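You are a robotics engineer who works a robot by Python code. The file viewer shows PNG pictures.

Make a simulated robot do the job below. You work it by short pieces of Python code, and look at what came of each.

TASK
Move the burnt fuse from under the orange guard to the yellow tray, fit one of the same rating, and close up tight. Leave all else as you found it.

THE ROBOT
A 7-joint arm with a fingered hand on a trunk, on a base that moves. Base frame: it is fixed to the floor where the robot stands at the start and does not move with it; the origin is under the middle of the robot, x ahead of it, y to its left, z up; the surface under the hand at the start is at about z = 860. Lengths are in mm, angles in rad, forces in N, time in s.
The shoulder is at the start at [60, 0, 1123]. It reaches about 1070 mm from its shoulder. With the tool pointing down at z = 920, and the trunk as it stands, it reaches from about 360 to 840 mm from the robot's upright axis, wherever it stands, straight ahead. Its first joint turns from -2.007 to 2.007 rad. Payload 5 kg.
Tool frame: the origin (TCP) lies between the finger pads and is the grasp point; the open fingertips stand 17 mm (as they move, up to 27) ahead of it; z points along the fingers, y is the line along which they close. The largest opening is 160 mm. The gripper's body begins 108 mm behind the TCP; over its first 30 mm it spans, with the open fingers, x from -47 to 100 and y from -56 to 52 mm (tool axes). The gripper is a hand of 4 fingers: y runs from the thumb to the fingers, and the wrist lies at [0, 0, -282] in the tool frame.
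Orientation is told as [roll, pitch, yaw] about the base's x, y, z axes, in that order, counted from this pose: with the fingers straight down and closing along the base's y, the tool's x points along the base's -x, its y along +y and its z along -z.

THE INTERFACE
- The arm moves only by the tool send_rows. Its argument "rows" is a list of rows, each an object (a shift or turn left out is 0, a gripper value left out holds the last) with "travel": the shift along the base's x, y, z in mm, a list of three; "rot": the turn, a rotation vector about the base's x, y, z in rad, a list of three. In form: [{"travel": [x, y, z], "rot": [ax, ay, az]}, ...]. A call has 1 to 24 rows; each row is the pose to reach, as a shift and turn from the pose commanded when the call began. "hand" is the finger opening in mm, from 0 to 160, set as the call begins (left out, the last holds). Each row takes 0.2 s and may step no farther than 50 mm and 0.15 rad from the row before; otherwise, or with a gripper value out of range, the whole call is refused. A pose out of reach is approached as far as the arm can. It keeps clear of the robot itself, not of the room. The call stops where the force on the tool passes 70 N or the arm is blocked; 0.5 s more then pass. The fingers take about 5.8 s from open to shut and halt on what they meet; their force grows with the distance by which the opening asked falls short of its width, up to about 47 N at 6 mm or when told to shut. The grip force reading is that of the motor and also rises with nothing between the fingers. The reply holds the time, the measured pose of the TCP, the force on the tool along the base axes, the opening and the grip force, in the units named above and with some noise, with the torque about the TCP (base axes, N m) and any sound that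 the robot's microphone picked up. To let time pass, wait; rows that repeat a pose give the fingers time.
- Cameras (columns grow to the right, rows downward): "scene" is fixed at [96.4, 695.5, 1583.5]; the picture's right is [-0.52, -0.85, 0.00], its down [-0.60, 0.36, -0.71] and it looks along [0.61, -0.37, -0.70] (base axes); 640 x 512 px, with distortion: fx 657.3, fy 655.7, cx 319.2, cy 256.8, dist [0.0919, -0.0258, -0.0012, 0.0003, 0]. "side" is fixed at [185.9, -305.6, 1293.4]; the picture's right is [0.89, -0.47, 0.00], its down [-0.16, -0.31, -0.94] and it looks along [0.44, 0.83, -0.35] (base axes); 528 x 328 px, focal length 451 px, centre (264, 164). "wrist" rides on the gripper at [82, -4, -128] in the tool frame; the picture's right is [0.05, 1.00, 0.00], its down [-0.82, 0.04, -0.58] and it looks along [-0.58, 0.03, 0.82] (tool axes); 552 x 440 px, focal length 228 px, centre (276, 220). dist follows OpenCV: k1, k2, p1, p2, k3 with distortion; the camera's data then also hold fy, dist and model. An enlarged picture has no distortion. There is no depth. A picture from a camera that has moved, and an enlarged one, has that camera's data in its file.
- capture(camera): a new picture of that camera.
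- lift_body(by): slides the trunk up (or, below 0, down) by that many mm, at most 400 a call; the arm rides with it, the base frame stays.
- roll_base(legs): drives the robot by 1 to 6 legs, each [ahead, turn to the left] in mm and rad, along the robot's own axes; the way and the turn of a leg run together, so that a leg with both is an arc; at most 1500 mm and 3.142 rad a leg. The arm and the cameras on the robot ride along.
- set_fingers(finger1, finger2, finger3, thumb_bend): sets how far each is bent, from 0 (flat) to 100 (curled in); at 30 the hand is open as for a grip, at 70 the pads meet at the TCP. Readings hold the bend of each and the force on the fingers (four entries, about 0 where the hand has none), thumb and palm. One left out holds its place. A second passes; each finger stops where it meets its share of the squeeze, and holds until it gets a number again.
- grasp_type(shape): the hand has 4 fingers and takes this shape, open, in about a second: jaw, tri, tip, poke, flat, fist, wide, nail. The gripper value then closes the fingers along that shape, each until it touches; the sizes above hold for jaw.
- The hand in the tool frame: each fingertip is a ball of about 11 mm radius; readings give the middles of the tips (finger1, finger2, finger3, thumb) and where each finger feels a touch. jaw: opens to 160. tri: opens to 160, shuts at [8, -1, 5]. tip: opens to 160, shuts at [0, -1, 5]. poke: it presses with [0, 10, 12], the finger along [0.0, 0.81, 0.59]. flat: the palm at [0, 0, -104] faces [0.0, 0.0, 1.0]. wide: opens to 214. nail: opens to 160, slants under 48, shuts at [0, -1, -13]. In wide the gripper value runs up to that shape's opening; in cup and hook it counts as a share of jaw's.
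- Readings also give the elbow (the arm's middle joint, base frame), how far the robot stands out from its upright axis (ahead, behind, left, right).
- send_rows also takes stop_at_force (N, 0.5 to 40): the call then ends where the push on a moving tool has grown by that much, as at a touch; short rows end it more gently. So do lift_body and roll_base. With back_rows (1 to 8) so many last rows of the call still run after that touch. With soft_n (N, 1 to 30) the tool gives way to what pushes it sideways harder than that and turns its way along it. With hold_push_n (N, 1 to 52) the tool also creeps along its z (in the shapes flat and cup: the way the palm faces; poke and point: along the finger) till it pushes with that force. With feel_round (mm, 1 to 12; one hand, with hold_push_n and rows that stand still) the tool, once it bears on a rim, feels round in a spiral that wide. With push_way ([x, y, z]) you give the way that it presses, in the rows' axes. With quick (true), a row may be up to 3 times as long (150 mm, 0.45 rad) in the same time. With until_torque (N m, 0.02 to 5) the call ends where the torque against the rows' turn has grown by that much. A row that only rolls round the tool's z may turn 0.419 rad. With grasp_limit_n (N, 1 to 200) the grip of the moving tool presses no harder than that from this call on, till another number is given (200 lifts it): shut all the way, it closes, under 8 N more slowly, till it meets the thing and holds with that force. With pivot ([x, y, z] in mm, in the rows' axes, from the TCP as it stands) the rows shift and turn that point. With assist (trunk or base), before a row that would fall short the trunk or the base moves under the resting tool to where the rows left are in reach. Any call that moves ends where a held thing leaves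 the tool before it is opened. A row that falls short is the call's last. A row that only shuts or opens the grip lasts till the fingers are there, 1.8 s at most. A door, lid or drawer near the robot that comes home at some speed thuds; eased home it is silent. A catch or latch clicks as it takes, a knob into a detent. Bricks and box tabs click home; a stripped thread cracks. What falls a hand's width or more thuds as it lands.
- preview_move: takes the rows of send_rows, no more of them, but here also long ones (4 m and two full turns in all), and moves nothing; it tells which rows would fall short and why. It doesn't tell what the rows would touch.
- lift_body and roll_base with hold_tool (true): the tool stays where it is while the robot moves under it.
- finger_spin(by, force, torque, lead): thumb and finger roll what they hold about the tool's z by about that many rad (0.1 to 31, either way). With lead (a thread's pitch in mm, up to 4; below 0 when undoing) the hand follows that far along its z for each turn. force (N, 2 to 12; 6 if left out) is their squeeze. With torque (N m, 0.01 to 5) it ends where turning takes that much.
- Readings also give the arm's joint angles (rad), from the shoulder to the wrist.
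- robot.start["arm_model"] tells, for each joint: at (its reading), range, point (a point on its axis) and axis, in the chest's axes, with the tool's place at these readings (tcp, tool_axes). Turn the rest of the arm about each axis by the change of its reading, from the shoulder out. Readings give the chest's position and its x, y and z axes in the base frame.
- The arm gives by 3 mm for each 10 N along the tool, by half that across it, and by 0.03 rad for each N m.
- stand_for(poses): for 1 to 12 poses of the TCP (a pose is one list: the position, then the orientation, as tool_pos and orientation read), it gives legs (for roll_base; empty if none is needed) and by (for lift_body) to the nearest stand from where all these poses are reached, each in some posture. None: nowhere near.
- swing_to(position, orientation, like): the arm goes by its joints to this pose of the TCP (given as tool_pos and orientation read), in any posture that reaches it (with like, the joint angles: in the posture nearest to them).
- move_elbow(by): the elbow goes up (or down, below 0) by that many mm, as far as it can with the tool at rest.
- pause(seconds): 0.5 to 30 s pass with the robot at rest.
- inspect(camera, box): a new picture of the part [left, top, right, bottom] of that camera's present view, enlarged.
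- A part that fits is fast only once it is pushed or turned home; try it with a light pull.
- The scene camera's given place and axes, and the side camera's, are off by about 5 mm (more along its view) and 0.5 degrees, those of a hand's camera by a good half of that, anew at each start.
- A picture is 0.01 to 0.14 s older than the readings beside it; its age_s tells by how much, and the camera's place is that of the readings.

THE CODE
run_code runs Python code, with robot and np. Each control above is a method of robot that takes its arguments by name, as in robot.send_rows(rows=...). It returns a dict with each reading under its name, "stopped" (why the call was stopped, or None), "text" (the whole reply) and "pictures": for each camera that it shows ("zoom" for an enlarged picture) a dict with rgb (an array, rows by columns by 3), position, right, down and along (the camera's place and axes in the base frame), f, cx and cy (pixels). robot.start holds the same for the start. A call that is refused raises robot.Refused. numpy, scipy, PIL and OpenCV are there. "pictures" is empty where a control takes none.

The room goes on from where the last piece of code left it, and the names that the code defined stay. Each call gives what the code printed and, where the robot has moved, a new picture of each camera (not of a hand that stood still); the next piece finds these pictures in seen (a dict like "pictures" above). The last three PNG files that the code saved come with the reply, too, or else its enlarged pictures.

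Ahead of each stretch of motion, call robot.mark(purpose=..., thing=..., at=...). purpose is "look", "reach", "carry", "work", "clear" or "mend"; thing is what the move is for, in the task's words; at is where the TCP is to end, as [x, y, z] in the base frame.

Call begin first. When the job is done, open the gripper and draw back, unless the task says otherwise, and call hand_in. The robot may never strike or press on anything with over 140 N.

Request:
begin()

```text
The code runs in /workdir/runs/start0.
t: 0.0
tool_pos: [512.3, 80.2, 1032.1]
orientation: [0.0, 0.0, 0.0]
contact_force: [0.1, 0.0, -0.6]
ft_torque: [-0.04, 0.0, 0.0]
width: 160.1
grip_force: 0.0
shape: jaw
bend: [30.0, 30.0, 30.0, 30.0]
finger forces: [0.0, 0.0, 0.0, 0.1, 0.2, 0.0]
fingertips: [[29.8, 90.2, 6.4], [-0.5, 89.7, 6.9], [-30.3, 90.6, 6.7], [-0.7, -91.6, 4.8]]
joint angles: [-0.052, 0.183, 0.136, 1.967, -0.347, 1.164, -1.686]
elbow: [169.0, 11.0, 1493.8]
trunk travel left (down, up): [-732.0, 258.0]
robot x, y, heading: [-0.9, 0.7, 0.001]
stands out: [568.0, 302.0, 345.0, 345.0]
chest position: [0.5, 0.9, 1122.8]
chest axes: [[1.0, 0.0, 0.0], [0.0, 1.0, -0.0001], [0.0, 0.0001, 1.0]]
at 0 s; pictures: scene, wrist, side
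```

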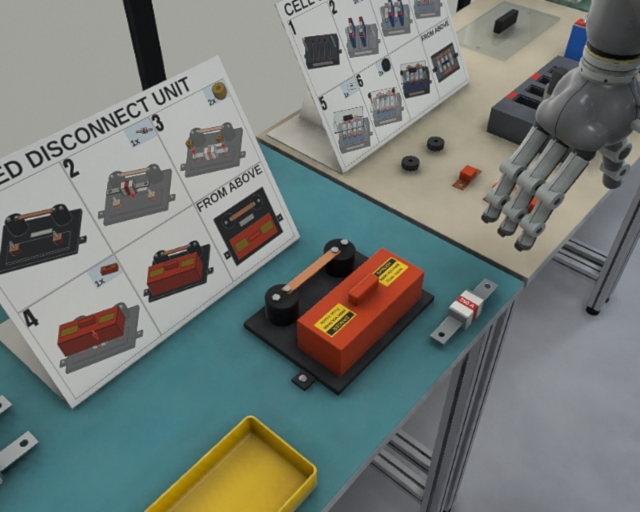

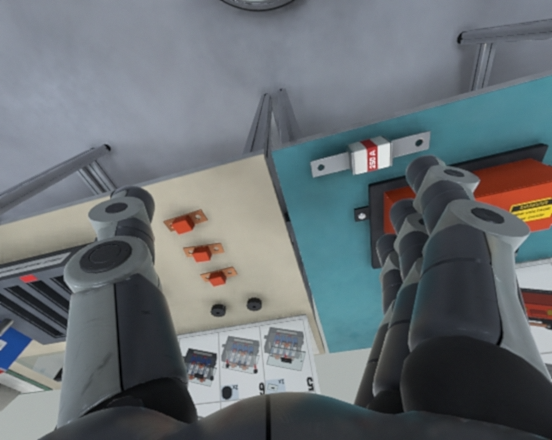

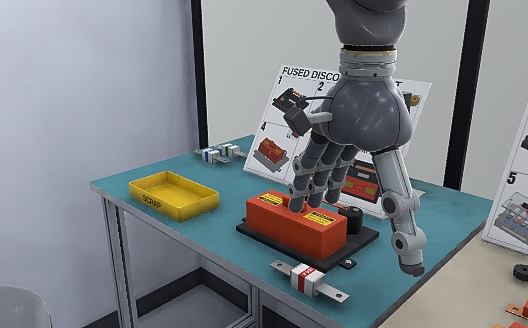

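```python
from PIL import Image
import json
print(robot.start.keys())
print(robot.start['arm_model'])
for k,v in robot.start['pictures'].items():
    print(k,{a:b for a,b in v.items() if a!='rgb'})
def zoom(cam,box,name=None):
    r=robot.inspect(camera=cam,box=box)
    p=r['pictures']['zoom']
    if name: Image.fromarray(p['rgb']).save(name)
    return p
z1=zoom('scene',[0,50,300,290],'z1.png')
z2=zoom('scene',[0,200,300,420],'z2.png')
z3=zoom('scene',[230,220,510,410],'z3.png')
print({a:b for a,b in z1.items() if a!='rgb'}, z1['rgb'].shape)
```

```text
dict_keys(['stopped', 'text', 't', 'tool_pos', 'orientation', 'contact_force', 'ft_torque', 'width', 'grip_force', 'shape', 'bend', 'finger forces', 'fingertips', 'joint angles', 'elbow', 'trunk travel left (down, up)', 'robot x, y, heading', 'stands out', 'chest position', 'chest axes', 'pictures', 'arm_model'])
{'at': [-0.05271, 0.18326, 0.13666, 1.96768, -0.34802, 1.16448, -1.68546], 'range': [[-1.95477, 1.95477], [-0.31416, 2.70526], [-2.56563, 2.56563], [0.03491, 2.56563], [-2.86234, 2.86234], [-2.86234, 2.86234], [-3.00197, 3.00197]], 'point': [[60.0, -0.1, -99.9], [60.0, -0.1, 0.1], [81.1, 1.0, 114.2], [168.5, 11.0, 373.3], [293.1, 35.5, 337.7], [512.3, 80.7, 191.6], [512.3, 80.7, 121.6]], 'axis': [[0.0, 0.0001, -1.0], [-0.0526, 0.9986, 0.0001], [0.1819, 0.0095, 0.9833], [-0.1859, 0.9822, 0.0249], [0.8203, 0.1691, -0.5464], [0.0992, 0.8602, -0.5002], [0.0001, -0.0001, -1.0]], 'slides': [False, False, False, False, False, False, False], 'tcp': [512.4, 80.7, -90.1], 'tool_axes': [[-1.0, 0.0001, -0.0001], [0.0001, 1.0, -0.0001], [0.0001, -0.0001, -1.0]]}
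scene {'position': array([  96.4,  695.5, 1583.5]), 'right': array([-0.5203, -0.854 ,  0.    ]), 'down': array([-0.5983,  0.3645, -0.7136]), 'along': array([ 0.6094, -0.3712, -0.7006]), 'f': 657.3, 'cx': 319.2, 'cy': 256.8, 'fy': 655.7, 'dist': array([ 0.0919, -0.0258, -0.0012,  0.0003,  0.    ]), 'model': 'radial', 'age_s': 0.096}
wrist {'position': array([ 430.5,   76.3, 1160. ]), 'right': array([-0.0523,  0.9987, -0.001 ]), 'down': array([0.8157, 0.0433, 0.5769]), 'along': array([ 0.5762,  0.0293, -0.8168]), 'f': 228.3, 'cx': 276.0, 'cy': 220.0, 'age_s': 0.039}
side {'position': array([ 185.9, -305.6, 1293.4]), 'right': array([ 0.885 , -0.4655,  0.    ]), 'down': array([-0.1611, -0.3062, -0.9382]), 'along': array([ 0.4368,  0.8304, -0.346 ]), 'f': 450.6, 'cx': 264.0, 'cy': 164.0, 'age_s': 0.074}
{'position': array([  96.4,  695.5, 1583.5]), 'right': array([-0.5203, -0.854 ,  0.    ]), 'down': array([-0.5983,  0.3645, -0.7136]), 'along': array([ 0.6094, -0.3712, -0.7006]), 'f': 1410.4, 'cx': 676.3, 'cy': 440.4, 'age_s': 0.096} (512, 640, 3)
at 0 s; pictures: z1.png, z2.png, z3.png
```

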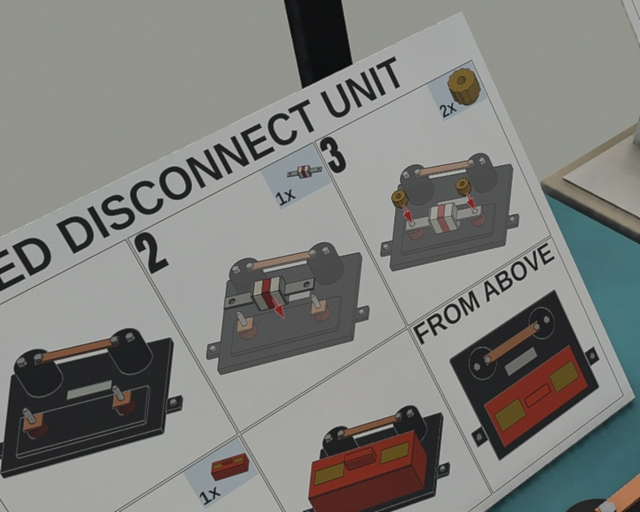

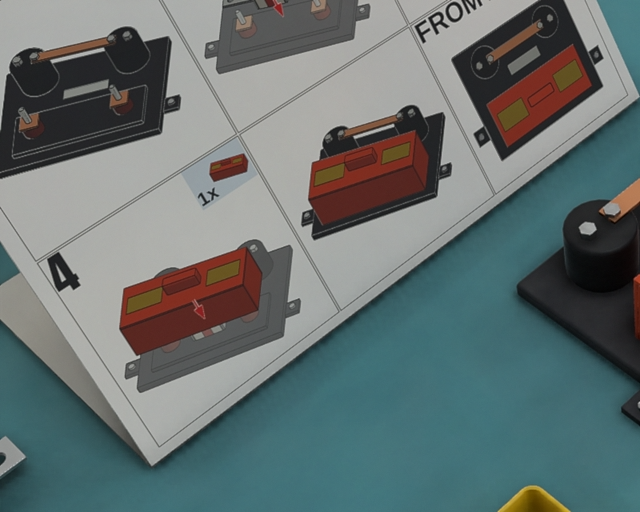

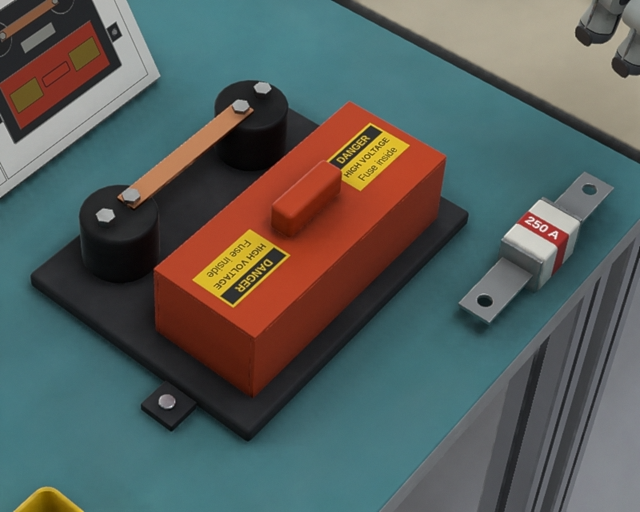

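```python
z4=zoom('side',[180,125,268,180],'z1.png')
z5=zoom('side',[220,170,400,310],'z2.png')
z6=zoom('side',[80,120,280,250],'z3.png')
```

```text
at 0 s; pictures: z1.png, z2.png, z3.png
```

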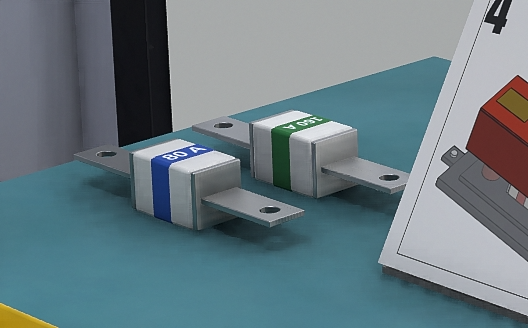

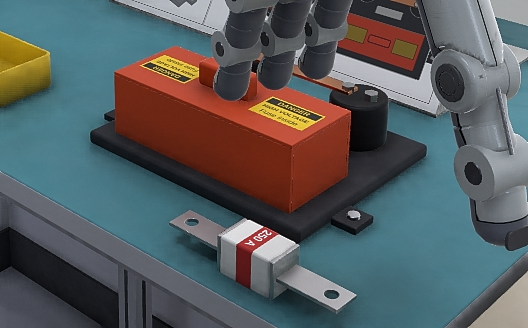

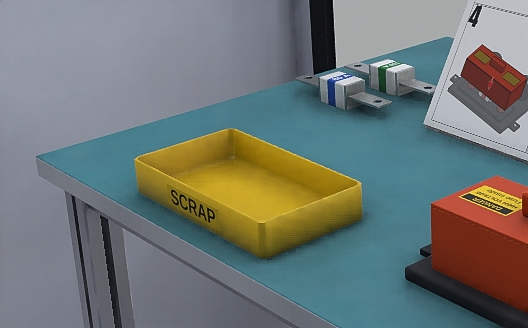

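```python
z7=zoom('wrist',[290,100,552,300],'z1.png')
z8=zoom('scene',[0,370,180,512],'z2.png')
z9=zoom('side',[0,0,528,328],'z3.png')
```

```text
at 0 s; pictures: z1.png, z2.png, z3.png
```

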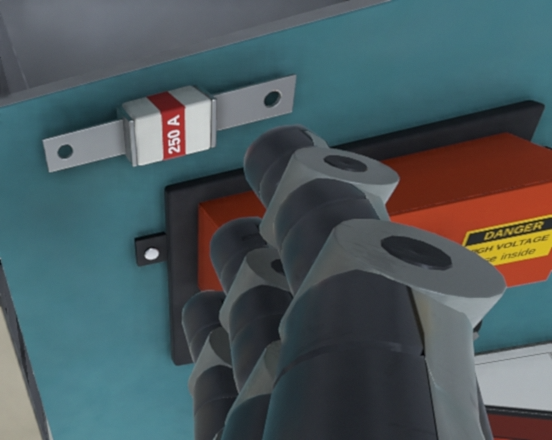

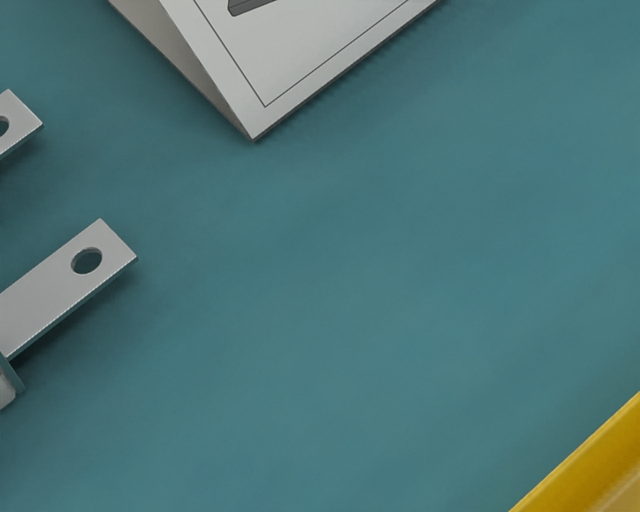

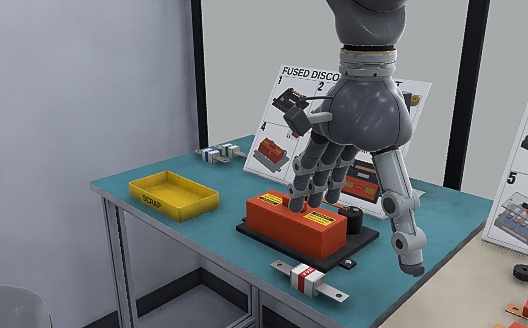

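```python
np.set_printoptions(precision=2,suppress=True)
def ray(p,u,v):
    d=np.array(p['along'])+np.array(p['right'])*(u-p['cx'])/p['f']+np.array(p['down'])*(v-p['cy'])/p.get('fy',p['f'])
    return np.array(p['position'],float),d/np.linalg.norm(d)
def tri(*obs):
    A=np.zeros((3,3));b=np.zeros(3);R=[]
    for p,u,v in obs:
        o,d=ray(p,u,v);M=np.eye(3)-np.outer(d,d);A+=M;b+=M@o;R.append((o,M))
    x=np.linalg.solve(A,b)
    return x,np.array([np.linalg.norm(M@(x-o)) for o,M in R])
def onz(p,u,v,z):
    o,d=ray(p,u,v);return o+d*(z-o[2])/d[2]
def proj(p,X):
    q=np.array(X,float)-np.array(p['position']);w=q@np.array(p['along'])
    return np.array([p['cx']+p['f']*(q@np.array(p['right']))/w,p['cy']+p.get('fy',p['f'])*(q@np.array(p['down']))/w])
for n,a,b in [('A',(350,102),(351,111)),('B',(447,157),(292,146)),('C',(254,337),(114,72)),('D',(154,268),(177,47)),('h-',(590,189),(332,294)),('h+',(484,301),(192,222)),('plate near+ top',(247,428),(90,133)),('plate near- top',(468,212),(299,231)),('guard B bot',(438,215),(290,213)),('guard C bot',(252,397),(116,133)),('bolt',(262,88),(371,93))]:
    print(n,*tri((z3,*a),(z5,*b)))
print(tri((z3,590,189),(z5,332,294),(z7,65,151)))
print(tri((z3,484,301),(z5,192,222),(z7,272,99)))
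print(tri((z5,353,214),(z7,152,254)))
za=zoom('scene',[320,250,427,335],'z1.png')
zb=zoom('scene',[130,400,330,512],'z2.png')
zc=zoom('scene',[410,268,517,353],'z3.png')
```

```text
A [642.62 256.78 927.09] [5.56 5.56]
B [573.09 234.02 926.33] [5.8 5.8]
C [518.54 408.63 924.88] [4.5 4.5]
D [589.67 430.33 924.27] [4.44 4.44]
h- [539.32 138.06 875.88] [6.43 6.43]
h+ [503.38 253.64 874.01] [6.03 6.03]
plate near+ top [502.3  421.93 867.18] [3.57 3.57]
plate near- top [567.74 213.67 869.94] [5.98 5.98]
guard B bot [573.75 233.21 872.17] [5.62 5.62]
guard C bot [519.09 408.35 868.57] [4.76 4.76]
bolt [690.63 291.31 916.71] [4.85 4.85]
(array([540.64, 139.12, 876.2 ]), array([7.67, 5.33, 2.76]))
(array([504.03, 254.69, 874.69]), array([6.9 , 5.31, 2.18]))
(array([623.12, 218.75, 868.71]), array([1.34, 1.34]))
at 0 s; pictures: z1.png, z2.png, z3.png
```

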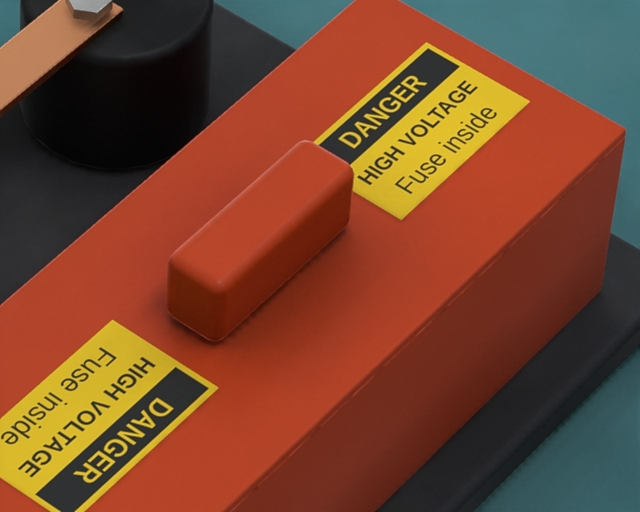

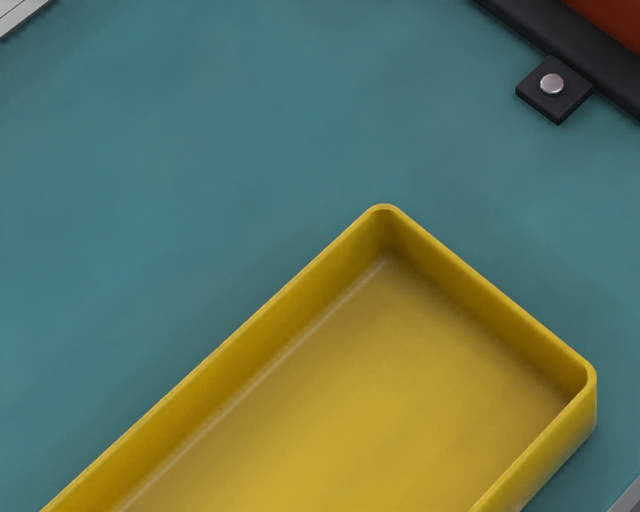

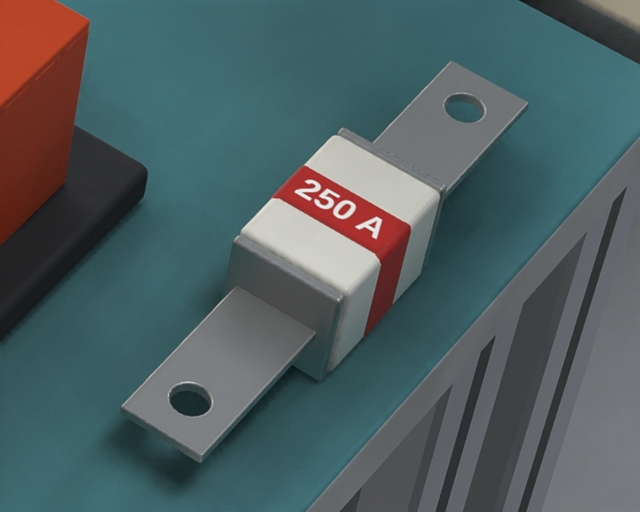

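```python
from scipy.spatial.transform import Rotation as Rot
from PIL import ImageDraw
R0=np.diag([-1.,1,-1])
def Rtool(ori): return Rot.from_euler('xyz',ori).as_matrix()@R0
def tips(r): return np.array(r['tool_pos'])+np.array(r['fingertips'])@Rtool(r['orientation']).T
def draw(p,pts,name,rad=None):
    im=Image.fromarray(p['rgb']).copy();d=ImageDraw.Draw(im)
    for X in pts:
        u,v=proj(p,X);d.line([u-4,v,u+4,v],fill=(0,255,0));d.line([u,v-4,u,v+4],fill=(0,255,0))
        if rad:
            rr=rad*p['f']/((np.array(X)-p['position'])@p['along']);d.ellipse([u-rr,v-rr,u+rr,v+rr],outline=(255,0,0))
    im.save(name)
T0=tips(robot.start);print(T0)
zt1=zoom('scene',[470,130,640,266]);draw(zt1,T0,'z1.png',11)
zt2=zoom('side',[270,170,450,282]);draw(zt2,T0,'z2.png',11)
w0=robot.start['pictures']['wrist'];draw(w0,T0,'z3.png',11)
```

```text
[[ 482.5  170.4 1025.7]
 [ 512.8  169.9 1025.2]
 [ 542.6  170.8 1025.4]
 [ 513.   -11.4 1027.3]]
at 0 s; pictures: z1.png, z2.png, z3.png
```

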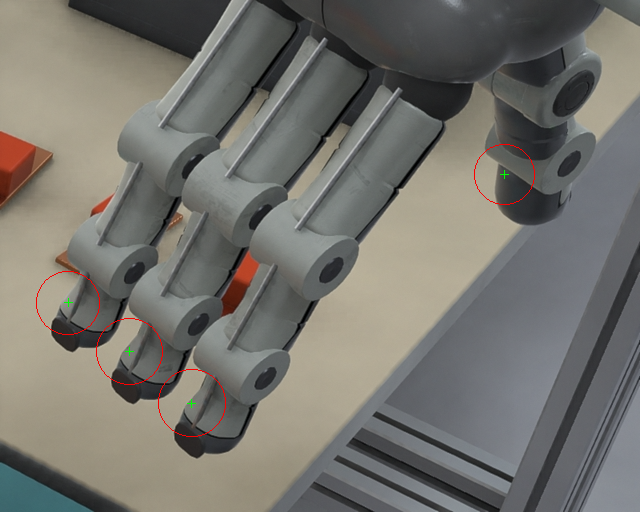

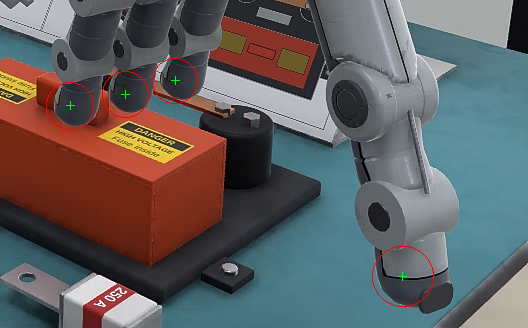

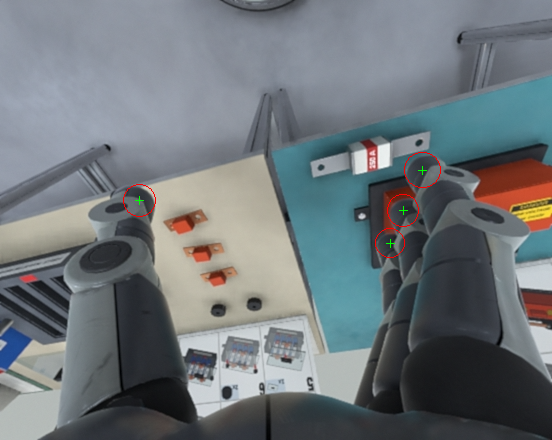

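```python
zt3=zoom('side',[280,175,368,230]);draw(zt3,T0,'z1.png',11)
zt4=zoom('wrist',[360,140,500,270]);draw(zt4,T0,'z2.png',11)
zt5=zoom('wrist',[80,165,180,245]);draw(zt5,T0,'z3.png',11)
```

```text
at 0 s; pictures: z1.png, z2.png, z3.png
```

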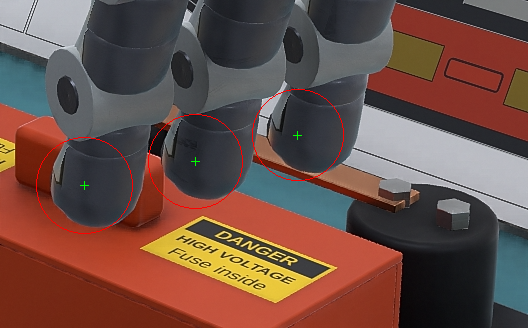

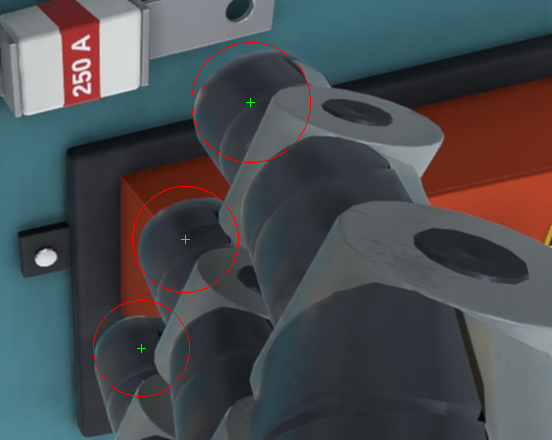

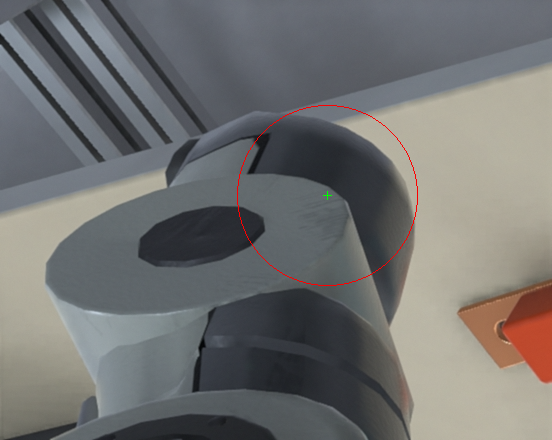

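```python
zs1=zoom('side',[266,252,354,307],'z1.png')
zw1=zoom('wrist',[304,110,440,230],'z2.png')
zs2=zoom('side',[240,180,360,265],'z3.png')
```

```text
at 0 s; pictures: z1.png, z2.png, z3.png
```

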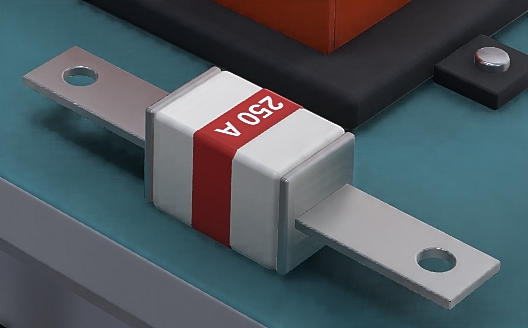

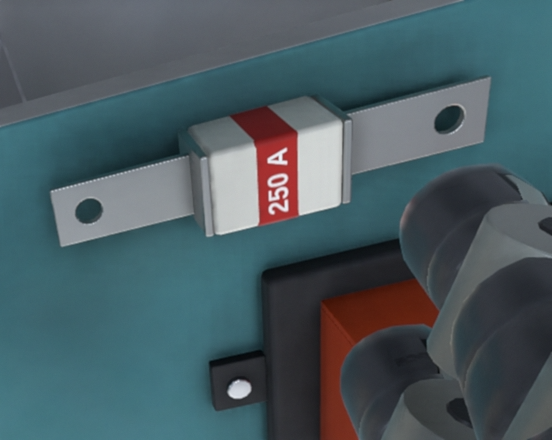

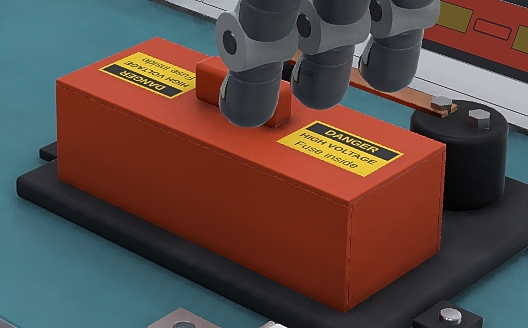

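```python
from scipy.optimize import least_squares
CAL={'scene':np.zeros(6),'side':np.zeros(6),'wrist':np.zeros(6)}
def camname(p):
    pos=np.array(p['position'])
    if np.linalg.norm(pos-[96.4,695.5,1583.5])<2: return 'scene'
    if np.linalg.norm(pos-[185.9,-305.6,1293.4])<2: return 'side'
    return 'wrist'
def C(p,cal=None):
    c=(cal or CAL)[camname(p)]
    M=np.array([p['right'],p['down'],p['along']]).T
    M2=M@Rot.from_rotvec(c[3:]).as_matrix()
    q=dict(p);q['position']=np.array(p['position'])+M@c[:3];q['right'],q['down'],q['along']=M2.T
    return q
OBS={
'h-':[(zc,465,107),(zs1,436,260),(zw1,89,211)],
'h+':[(zc,190,398),(zs1,79,76),(zw1,449,119)],
'b-far':[(zc,451,61),(zs1,500,261),(zw1,61,247)],
'b-near':[(zc,528,103),(zs1,451,301),(zw1,51,191)],
'b+far':[(zc,121,407),(zs1,76,45),(zw1,485,141)],
'b+near':[(zc,201,457),(zs1,22,77),(zw1,491,76)],
'A':[(z3,350,102),(zs2,446,145)],
'B':[(za,625,130),(zs2,350,202),(zw1,321,302)][:2],
'Bb':[(zs2,346,314),(zw1,321,301),(za,601,291)],
'C':[(z3,254,337),(zs2,55,81)],
'D':[(z3,154,268),(zs2,158,37)],
'bolt':[(z3,262,88),(zt3,453,206)],
'bolt2':[(z3,240,105),(zt3,395,185)],
'L1':[(za,428,43),(zs2,318,121)],
'L2':[(za,529,101),(zs2,364,177)],
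'L3':[(za,403,219),(zs2,277,141)],
'tab-':[(zs1,492,55),(zw1,239,389)],
}
OBS['L1']=[(za,428,43),(zs2,404,153)]
KNOWN=[(T0[0],zt1,213,424),(T0[1],zt1,150,372),(T0[2],zt1,89,322),(T0[3],zt1,526,195),
(T0[0],zt3,96,184),(T0[1],zt3,207,157),(T0[2],zt3,314,130),(T0[3],zt2,412,275),
(T0[0],zt4,252,108),(T0[1],zt4,189,247),(T0[2],zt4,142,358),(T0[3],zt5,325,203)]
LEVEL=[['A','B','C','D','L1','L2','L3'],['h-','h+','b-far','b-near','b+far','b+near']]
def bundle(verbose=True):
    names=list(OBS);cams=['scene','side','wrist']
    X0=np.array([tri(*[(C(p),u,v) for p,u,v in OBS[n]])[0] for n in names])
    def res(x):
        cal={c:x[6*i:6*i+6]*np.array([1,1,1,1e-3,1e-3,1e-3]) for i,c in enumerate(cams)}
        X=dict(zip(names,x[18:].reshape(-1,3)));r=[];cache={}
        def e(P,p,u,v):
            if id(p) not in cache: cache[id(p)]=C(p,cal)
            q=cache[id(p)];return (proj(q,P)-[u,v])*((P-q['position'])@q['along'])/q['f']
        for n in names:
            for p,u,v in OBS[n]: r+=list(e(X[n],p,u,v)/0.5)
        for P,p,u,v in KNOWN: r+=list(e(P,p,u,v)/1.2)
        for L in LEVEL:
            z=np.array([X[n][2] for n in L]);r+=list((z-z.mean())/0.3)
        for i,c in enumerate(cams):
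            s=np.array([4,4,7,7,7,7])*(0.55 if c=='wrist' else 1);r+=list(x[6*i:6*i+6]/s)
        return np.array(r)
    x0=np.r_[np.concatenate([CAL[c]*np.array([1,1,1,1e3,1e3,1e3]) for c in cams]),X0.ravel()]
    s=least_squares(res,x0,loss='soft_l1',f_scale=2)
    for i,c in enumerate(cams): CAL[c]=s.x[6*i:6*i+6]*np.array([1,1,1,1e-3,1e-3,1e-3])
    P=dict(zip(names,s.x[18:].reshape(-1,3)))
    if verbose:
        print(s.cost,s.x[:18].reshape(3,6))
        for n in names: print(n,P[n],tri(*[(C(p),u,v) for p,u,v in OBS[n]])[1])
    return P
P=bundle()
def T(*obs): return tri(*[(C(p),u,v) for p,u,v in obs])
def Z(p,u,v,z): return onz(C(p),u,v,z)
print(np.linalg.norm(P['h-']-P['h+']),np.linalg.norm(P['A']-P['B']),np.linalg.norm(P['C']-P['B']))
```

```text
13.996238058557083 [[-0.76 -2.27  3.07  2.87 -5.07 -8.63]
 [-0.59  0.93 -2.12  1.55 -3.59  7.32]
 [ 0.4  -1.2   1.15  1.15  0.14  2.92]]
h- [542.38 141.18 876.27] [0.19 0.23 0.11]
h+ [504.64 255.82 876.24] [0.34 0.25 0.33]
b-far [556.39 133.39 876.2 ] [0.05 0.33 0.35]
b-near [535.82 126.65 876.17] [0.05 0.03 0.02]
b+far [511.25 270.69 876.18] [0.21 0.42 0.23]
b+near [490.47 263.78 876.07] [0.08 0.09 0.15]
A [645.29 260.52 927.8 ] [0.25 0.25]
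B [576.16 237.51 927.72] [0.25 0.25]
Bb [576.08 237.28 871.66] [0.48 0.26 0.43]
C [518.76 411.12 927.77] [0.43 0.43]
D [589.4  433.69 927.81] [0.13 0.13]
bolt [693.18 295.44 917.46] [0.03 0.03]
bolt2 [686.42 316.29 917.76] [0.2 0.2]
L1 [622.51 261.28 928.14] [0.24 0.24]
L2 [594.28 252.09 928.02] [0.15 0.15]
L3 [578.56 299.28 928.1 ] [0.21 0.21]
tab- [619.18 217.77 869.94] [0.16 0.16]
120.69611512373046 72.8542296503282 182.8559092252102
at 0 s; pictures: none, as the robot has not moved
```

```python
G=(P['A']+P['B']+P['C']+P['D'])/4
vv=(P['C']+P['D']-P['A']-P['B']);vv[2]=0;vv/=np.linalg.norm(vv);uu=np.array([vv[1],-vv[0],0]);ang=np.arctan2(uu[1],uu[0])
print(G,uu,vv,ang)
def L(X): 
    d=np.array(X)-G;return np.array([d@uu,d@vv,X[2]])
def W(u,v,z): 
    X=G+u*uu+v*vv;X[2]=z;return X
zf=zoom('scene',[0,0,640,512])
print('tray far-',T((zb,385,204),(z6,360,182)),'near-',T((zb,596,373),(z6,263,225)))
for n,a in [('tray far-',(360,182)),('near-',(263,225)),('near+',(134,157)),('far+',(231,128))]: print(n,L(Z(z6,*a,890)))
print('sheet',L(Z(z8,255,140,860)),L(Z(z3,160,76,860)))
print('handle bottom',L(Z(za,217,345,927.8)),L(Z(za,166,316,927.8)),L(Z(za,350,224,927.8)))
for z in (944,948,950): print('handle top',L(Z(za,220,290,z)),L(Z(za,166,260,z)),L(Z(za,355,167,z)),L(Z(za,303,138,z)))
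print('fuse top',T((zc,446,188),(zs1,283,177),(zw1,200,155)),T((zc,341,128),(zs1,354,134),(zw1,207,237)),T((zc,340,296),(zs1,146,109),(zw1,351,120)),T((zc,234,239),(zs1,217,67),(zw1,350,203)))
print('fuse bot',T((zc,322,380),(zs1,146,200)))
# top view
import cv2
def topview(p,z,ur,vr,s):
    q=C(p);U,V=np.meshgrid(np.arange(ur[1],ur[0],-1/s),np.arange(vr[1],vr[0],-1/s),indexing='ij')
    X=G[None,None]+U[...,None]*uu+V[...,None]*vv;X[...,2]=z;d=X-q['position'];w=d@q['along']
    return cv2.remap(p['rgb'],(q['cx']+q['f']*(d@q['right'])/w).astype('f4'),(q['cy']+q.get('fy',q['f'])*(d@q['down'])/w).astype('f4'),cv2.INTER_CUBIC)
Image.fromarray(topview(zf,860,(-200,350),(-300,550),1)).save('z1.png')
Image.fromarray(topview(z9,860,(-200,350),(-300,550),1)).save('z2.png')
```

```text
[582.4  335.71 927.77] [0.95 0.31 0.  ] [-0.31  0.95  0.  ] 0.3157649914863433
tray far- (array([512.21, 541.87, 896.08]), array([0.81, 0.81])) near- (array([414.8 , 508.16, 892.41]), array([0.02, 0.02]))
tray far- [  7.37 229.05 890.  ]
near- [-102.94  220.2   890.  ]
near+ [-99.53 427.66 890.  ]
far+ [  6.17 424.97 890.  ]
sheet [191.13 341.51 860.  ] [192.98 -83.29 860.  ]
handle bottom [ -6.97  23.73 927.8 ] [  6.91  24.54 927.8 ] [ -6.81 -24.64 927.8 ]
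handle top [ -5.89  22.44 944.  ] [  8.58  23.35 944.  ] [ -5.41 -26.58 944.  ] [  8.98 -26.06 944.  ]
handle top [ -8.03  25.37 948.  ] [  6.35  26.27 948.  ] [ -7.55 -23.34 948.  ] [  6.75 -22.83 948.  ]
handle top [ -9.1   26.83 950.  ] [  5.24  27.73 950.  ] [ -8.62 -21.72 950.  ] [  5.64 -21.21 950.  ]
fuse top (array([516.64, 172.05, 889.52]), array([0.51, 0.78, 1.01])) (array([544.64, 180.83, 888.89]), array([0.11, 0.28, 0.33])) (array([502.75, 216.11, 889.75]), array([0.55, 0.56, 0.04])) (array([530.08, 225.34, 888.95]), array([0.16, 0.2 , 0.27]))
fuse bot (array([502.54, 216.16, 860.76]), array([0.12, 0.12]))
at 0 s; pictures: z1.png, z2.png
```

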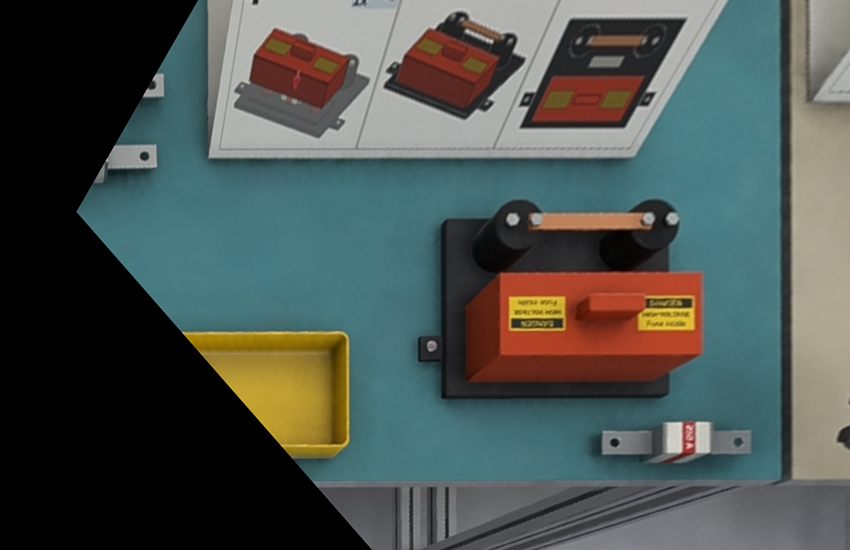

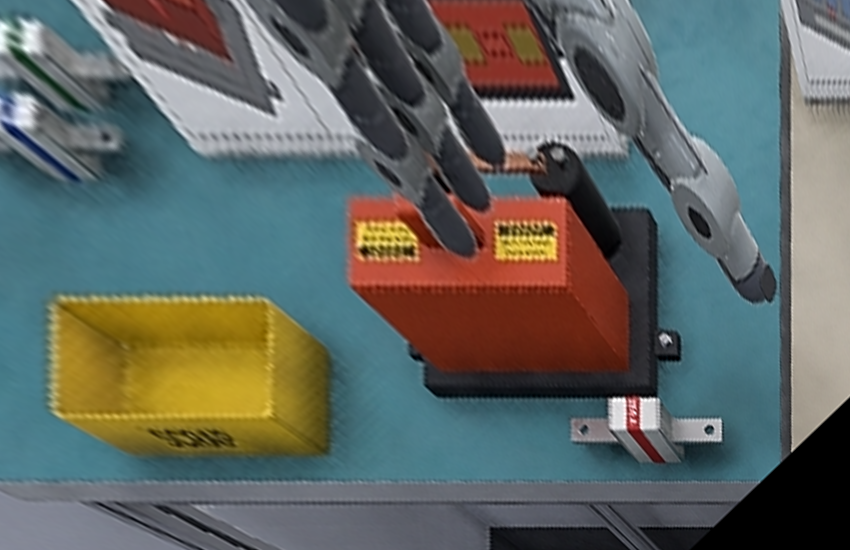

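```python
ST={'r':robot.start}
YAW=ang-np.pi/2
def show(r,keys=('t','stopped','tool_pos','orientation','contact_force','ft_torque','width','grip_force','finger forces','fingertips')):
    for k in keys: print(k,r.get(k),end='; ')
    print('local',L(r['tool_pos']))
    ex=[l for l in r['text'].split('\n') if l.split(':')[0] not in robot.start]
    print(ex)
def upd(r,quiet=False):
    ST['r']=r
    if not quiet: show(r)
    return r
def mkrows(pts,ori=None,n=None,speed=32,rc=25,ease=True,rot_span=(0,1)):
    r=ST['r'];p0=np.array(r['tool_pos'],float)
    Rc=Rot.from_euler('xyz',r['orientation'])
    rv=np.zeros(3) if ori is None else (Rot.from_euler('xyz',ori)*Rc.inv()).as_rotvec()
    Q=[p0]+[np.array(p,float) for p in pts];path=[Q[0]]
    for i in range(1,len(Q)-1):
        a,b,c=Q[i-1],Q[i],Q[i+1];la,lc=np.linalg.norm(a-b),np.linalg.norm(c-b)
        s=b+(a-b)/la*min(rc,la/2);e=b+(c-b)/lc*min(rc,lc/2)
        for t in np.linspace(0,1,15): path.append((1-t)**2*s+2*t*(1-t)*b+t*t*e)
    path.append(Q[-1]);path=np.array(path)
    S=np.r_[0,np.cumsum(np.linalg.norm(np.diff(path,axis=0),axis=1))]
    def prof(n):
        t=(np.arange(n)+.5)/n
        w=np.minimum(1,np.minimum(t,1-t)/0.25+0.12) if ease else np.ones(n)
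        return np.cumsum(w)/w.sum()
    def rf(f): return np.clip((f-rot_span[0])/(rot_span[1]-rot_span[0]),0,1)
    if n is None:
        for n in range(2,25):
            f=prof(n)
            if np.diff(np.r_[0,f]).max()*S[-1]<=speed and np.diff(np.r_[0,rf(f)]).max()*np.linalg.norm(rv)<=0.135: break
    f=prof(n)
    return [{'travel':[float(np.interp(x*S[-1],S,path[:,k])-p0[k]) for k in range(3)],'rot':[float(a) for a in rv*rf(x)]} for x in f]
def go(pts,ori=None,n=None,speed=32,rc=25,ease=True,rot_span=(0,1),still=0,**kw):
    rows=mkrows(pts,ori,n,speed,rc,ease,rot_span);rows+= [rows[-1]]*still
    return upd(robot.send_rows(rows=rows,**kw))
def mark(p,t,at): robot.mark(purpose=p,thing=t,at=[round(float(a),1) for a in at])
for tgt in [W(0,0,943),W(65,235,933),W(65,235,1010),W(-54,312,885)]:
    print(tgt,robot.preview_move(rows=mkrows([W(0,0,1010),tgt],[0,0,YAW]))['text'])
mark('reach','orange guard',W(0,-8,943))
r=upd(robot.grasp_type(shape='tri'))
```

```text
[582.4  335.71 943.  ] every row is in reach
fingertips at the last pose, as now bent (base frame): [[659.0, 393.0, 936.0], [668.0, 364.0, 936.0], [677.0, 336.0, 936.0], [495.0, 308.0, 939.0]]
[571.21 579.28 933.  ] every row is in reach
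fingertips at the last pose, as now bent (base frame): [[648.0, 636.0, 926.0], [657.0, 608.0, 926.0], [666.0, 579.0, 926.0], [484.0, 551.0, 929.0]]
[ 571.21  579.28 1010.  ] would fall short: row 20 (row 20: the arm is stretched; short by 8.0 mm and 0.017 rad; the last pose is in reach with the trunk moved by 50.0 mm; with assist the robot looks for a place from which the rows are in reach)
fingertips at the last pose, as now bent (base frame): [[648.0, 636.0, 1003.0], [657.0, 608.0, 1003.0], [666.0, 579.0, 1003.0], [484.0, 551.0, 1006.0]]
[434.18 615.52 885.  ] every row is in reach
fingertips at the last pose, as now bent (base frame): [[511.0, 673.0, 878.0], [520.0, 644.0, 878.0], [529.0, 615.0, 878.0], [347.0, 588.0, 881.0]]
t 0.9; stopped None; tool_pos [512.3, 80.2, 1032.1]; orientation [0.0, 0.0, 0.0]; contact_force [0.8, -0.6, 0.6]; ft_torque [-0.03, 0.01, -0.03]; width 160.1; grip_force 0.1; finger forces [0.1, 0.1, 0.0, 0.0, 0.1, 0.0]; fingertips [[29.8, 90.2, 6.4], [-0.5, 89.7, 6.9], [-30.3, 123.8, -13.6], [0.6, -93.4, 4.4]]; local [-145.98 -221.11 1032.1 ]
[]
at 1 s; pictures: scene, wrist, side
```

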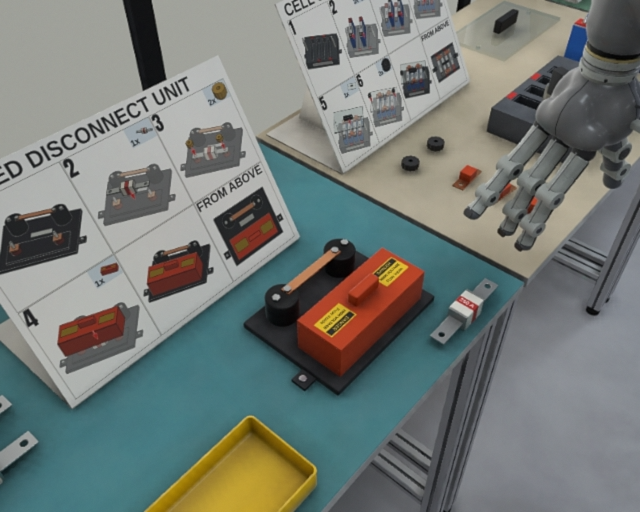

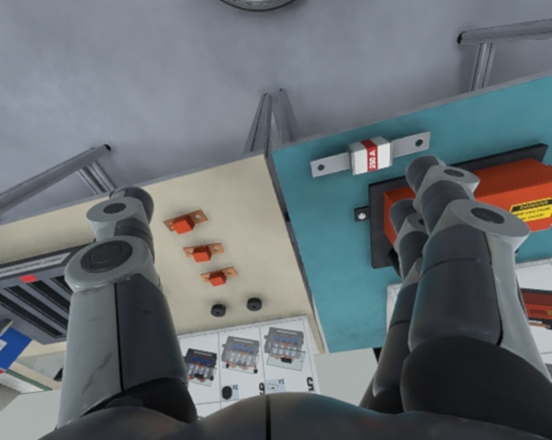

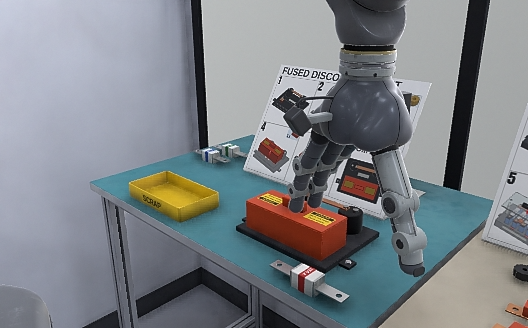

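```python
r=go([W(0,-8,1025),W(0,-8,982)],[0,0,YAW],n=20,rc=60,hand=34)
print(r['joint angles'])
```

```text
t 5.3; stopped None; tool_pos [586.5, 328.7, 982.0]; orientation [-0.001, 0.002, -1.255]; contact_force [0.3, -0.2, -0.2]; ft_torque [-0.02, -0.01, 0.02]; width 34.4; grip_force 0.1; finger forces [0.0, 0.0, 0.1, 0.1, 0.0, 0.0]; fingertips [[29.1, 27.4, 6.2], [0.2, 27.6, 6.0], [-30.2, 123.2, -12.2], [-0.3, -30.4, 4.3]]; local [  1.72  -7.94 982.  ]
["joints allow a turn about the tool's z of: [4.712, -3.142]"]
[-0.534, 0.616, 0.035, 1.452, -0.372, 1.265, -0.096]
at 5 s; pictures: scene, wrist, side
```

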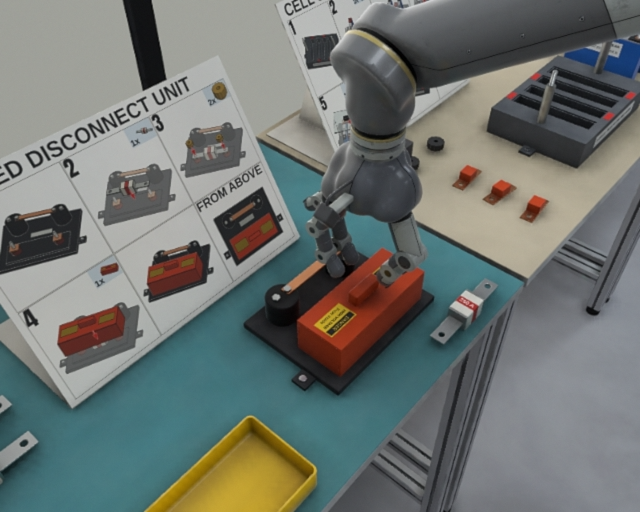

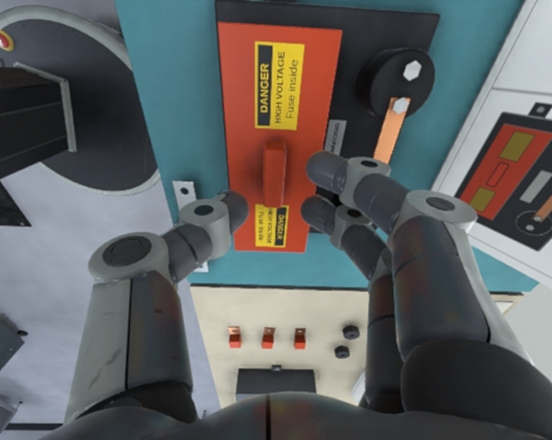

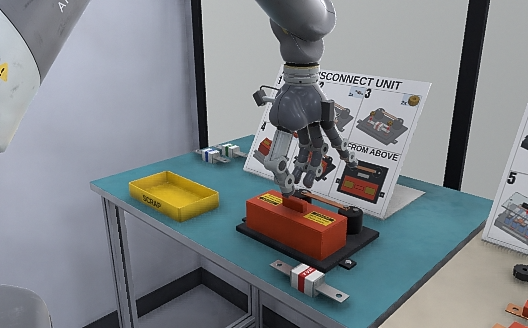

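```python
T1=tips(ST['r'])
zw2=zoom('wrist',[200,0,450,200],'z1.png')
zw3=zoom('wrist',[170,110,370,270]);draw(C(zw3),list(T1)+[W(0,0,947),W(7,24.5,947),W(-7,24.5,947),W(7,-24.5,947),W(-7,-24.5,947),P['A'],P['B'],P['h+']],'z2.png')
zs3=zoom('side',[255,150,375,225]);draw(C(zs3),T1,'z3.png',10.5)
```

```text
at 5 s; pictures: z1.png, z2.png, z3.png
```

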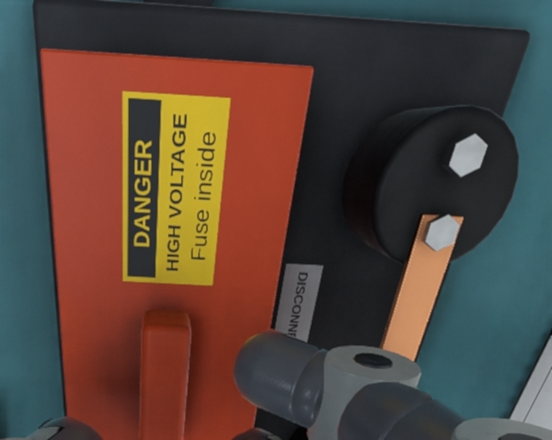

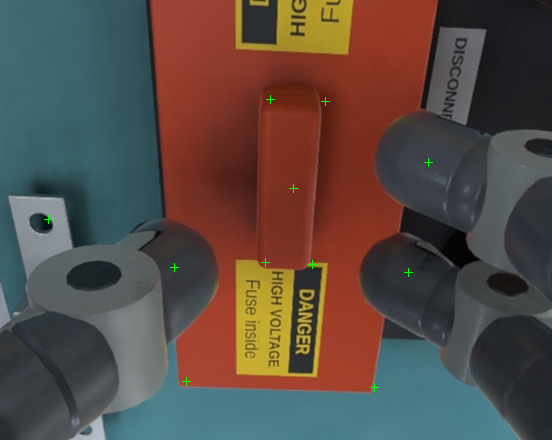

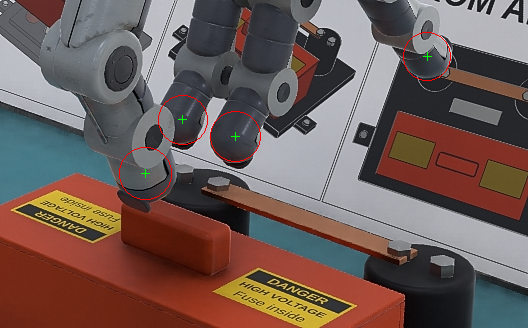

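```python
OBS['A'].append((zw3,374,392));OBS['B'].append((zw3,180,386));OBS['h+'].append((zw3,41,223))
OBS['C'].append((zw2,41,49));OBS['D'].append((zw2,314,66))
OBS['L1'].append((zw3,319,376));OBS['L2'].append((zw3,237,374));OBS['L3'].append((zw3,235,260))
KNOWN+=[(T1[0],zs3,184,120),(T1[1],zs3,236,136),(T1[3],zs3,146,174),(T1[0],zw3,424,161),(T1[1],zw3,402,274),(T1[3],zw3,176,267)]
P=bundle(False);print({k:L(P[k]) for k in 'ABCD'})
Gc=(P['A']+P['B']+P['C']+P['D'])/4;print(L(Gc))
gu,gv=L(Gc)[:2]
mark('reach','orange guard',W(gu+1.2,gv+2,946.5))
r=go([W(gu+1.2,gv+2,962),W(gu+1.2,gv+2,946.5)],[0,0,YAW],n=7,hand=26,stop_at_force=4)
```

```text
{'A': array([ 35.8 , -91.01, 929.01]), 'B': array([-37.44, -91.49, 928.97]), 'C': array([-37.98,  90.42, 929.04]), 'D': array([ 35.99,  90.34, 929.11])}
[ -0.91  -0.44 929.03]
t 7.4; stopped None; tool_pos [579.8, 336.3, 946.9]; orientation [0.001, 0.004, -1.252]; contact_force [-0.4, 0.7, 2.3]; ft_torque [-0.01, 0.06, -0.01]; width 26.4; grip_force 0.0; finger forces [0.0, 0.0, 0.0, 0.0, 2.1, 0.1]; fingertips [[30.1, 23.4, 6.3], [-0.7, 22.9, 6.0], [-30.2, 123.6, -15.3], [-0.2, -24.8, 3.6]]; local [ -2.29   1.37 946.9 ]
['touch: [-, -, -, [-1.8, -28.5, 19.7]]', "joints allow a turn about the tool's z of: [4.712, -3.316]"]
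at 7 s; pictures: scene, wrist, side
```

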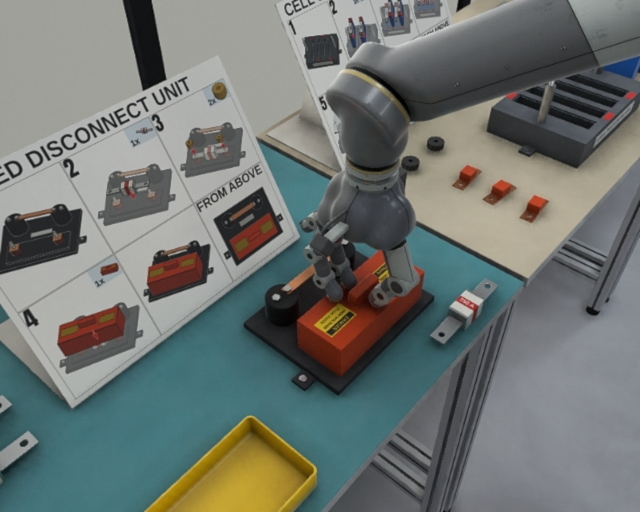

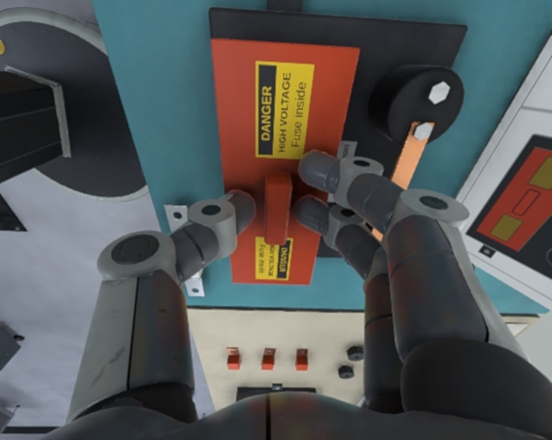

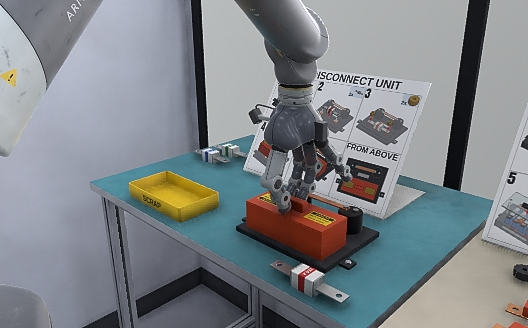

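```python
ST['cmd']=W(-1.6,1.5,946.6);ST['cori']=np.array([0.001,0.001,-1.254])
_mk=mkrows
def rowsfor(pts,ori=None,**k):
    sv=ST['r'];ST['r']={'tool_pos':ST['cmd'],'orientation':ST['cori']}
    try: return _mk(pts,ori,**k)
    finally: ST['r']=sv
def sync():
    ST['cmd']=np.array(ST['r']['tool_pos'],float);ST['cori']=np.array(ST['r']['orientation'],float)
def send(rows,**kw):
    r=upd(robot.send_rows(rows=rows,**kw))
    if r['stopped'] or 'hold_push_n' in kw or 'soft_n' in kw: sync()
    else:
        ST['cmd']=ST['cmd']+np.array(rows[-1].get('travel',[0,0,0]))
        ST['cori']=(Rot.from_rotvec(rows[-1].get('rot',[0,0,0]))*Rot.from_euler('xyz',ST['cori'])).as_euler('xyz')
    print('cmd local',L(ST['cmd']),np.round(ST['cori'],3).tolist())
    return r
def go(pts,ori=None,n=None,speed=32,rc=25,ease=True,rot_span=(0,1),still=0,**kw):
    rows=rowsfor(pts,ori,n=n,speed=speed,rc=rc,ease=ease,rot_span=rot_span);rows+=[rows[-1]]*still
    return send(rows,**kw)
def grip(w,n=3,**kw): return send([{'travel':[0,0,0]}]*n,hand=w,**kw)
r=go([W(0.6,1.5,947.6)],n=1,still=4,hand=9,grasp_limit_n=25)
```

```text
t 8.8; stopped None; tool_pos [580.3, 337.5, 946.8]; orientation [-0.002, 0.002, -1.256]; contact_force [-4.1, -1.0, -0.2]; ft_torque [0.01, -0.03, -0.04]; width 14.3; grip_force 24.7; finger forces [7.4, 11.3, 0.0, 0.1, 21.1, 0.0]; fingertips [[30.0, 10.8, 2.6], [-0.3, 15.9, 4.7], [-30.0, 111.4, -3.7], [-0.2, -17.2, 2.9]]; local [ -1.44   2.35 946.8 ]
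['mean force: [-2.0, -0.79, -0.06]', 'touch: [[23.5, 8.2, 2.8], [0.8, 8.3, 5.0], -, [0.5, -7.4, 3.0]]', "joints allow a turn about the tool's z of: [4.712, -3.316]"]
cmd local [  0.6   1.5 947.6] [0.001, 0.001, -1.254]
at 9 s; pictures: scene, wrist, side
```

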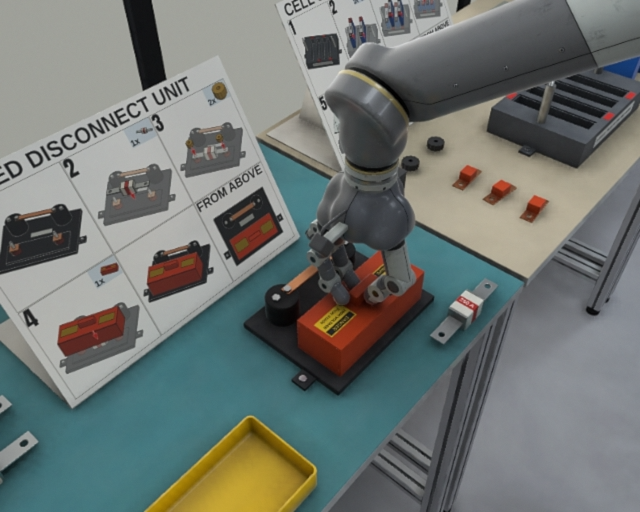

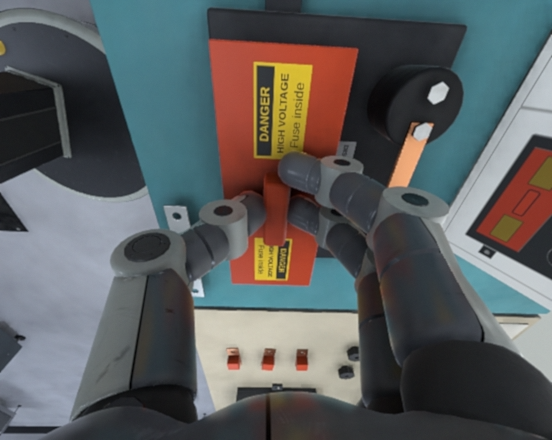

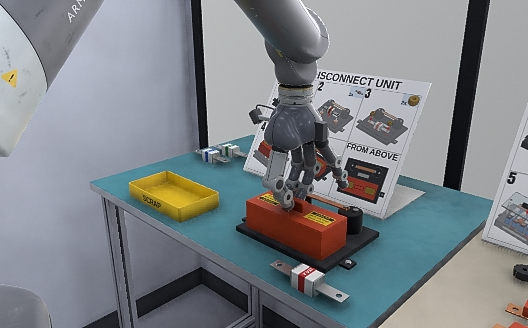

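```python
zg0=zoom('wrist',[180,0,480,300]);RG0=ST['r']
mark('carry','orange guard',W(62,240,937))
r=go([W(-0.8,1.5,1014)],n=10,stop_at_force=22)
```

```text
t 12.1; stopped None; tool_pos [581.4, 338.7, 1014.4]; orientation [0.002, -0.006, -1.255]; contact_force [-0.3, -0.1, -1.1]; ft_torque [-0.01, 0.03, 0.03]; width 8.5; grip_force 3.8; finger forces [0.0, 5.4, 0.0, 0.0, 5.4, 0.1]; fingertips [[30.4, 8.3, 4.1], [-0.1, 17.7, 6.1], [-29.5, 94.2, 4.3], [-0.1, -17.0, 4.1]]; local [  -0.02    3.15 1014.4 ]
['touch: [-, [-0.4, 10.1, 6.7], -, [0.0, -7.1, 6.8]]', "joints allow a turn about the tool's z of: [4.712, -3.142]", 'heard: pop']
cmd local [  -0.8    1.5 1014. ] [0.001, 0.001, -1.254]
at 12 s; pictures: scene, wrist, side, 038_zoom.png
```

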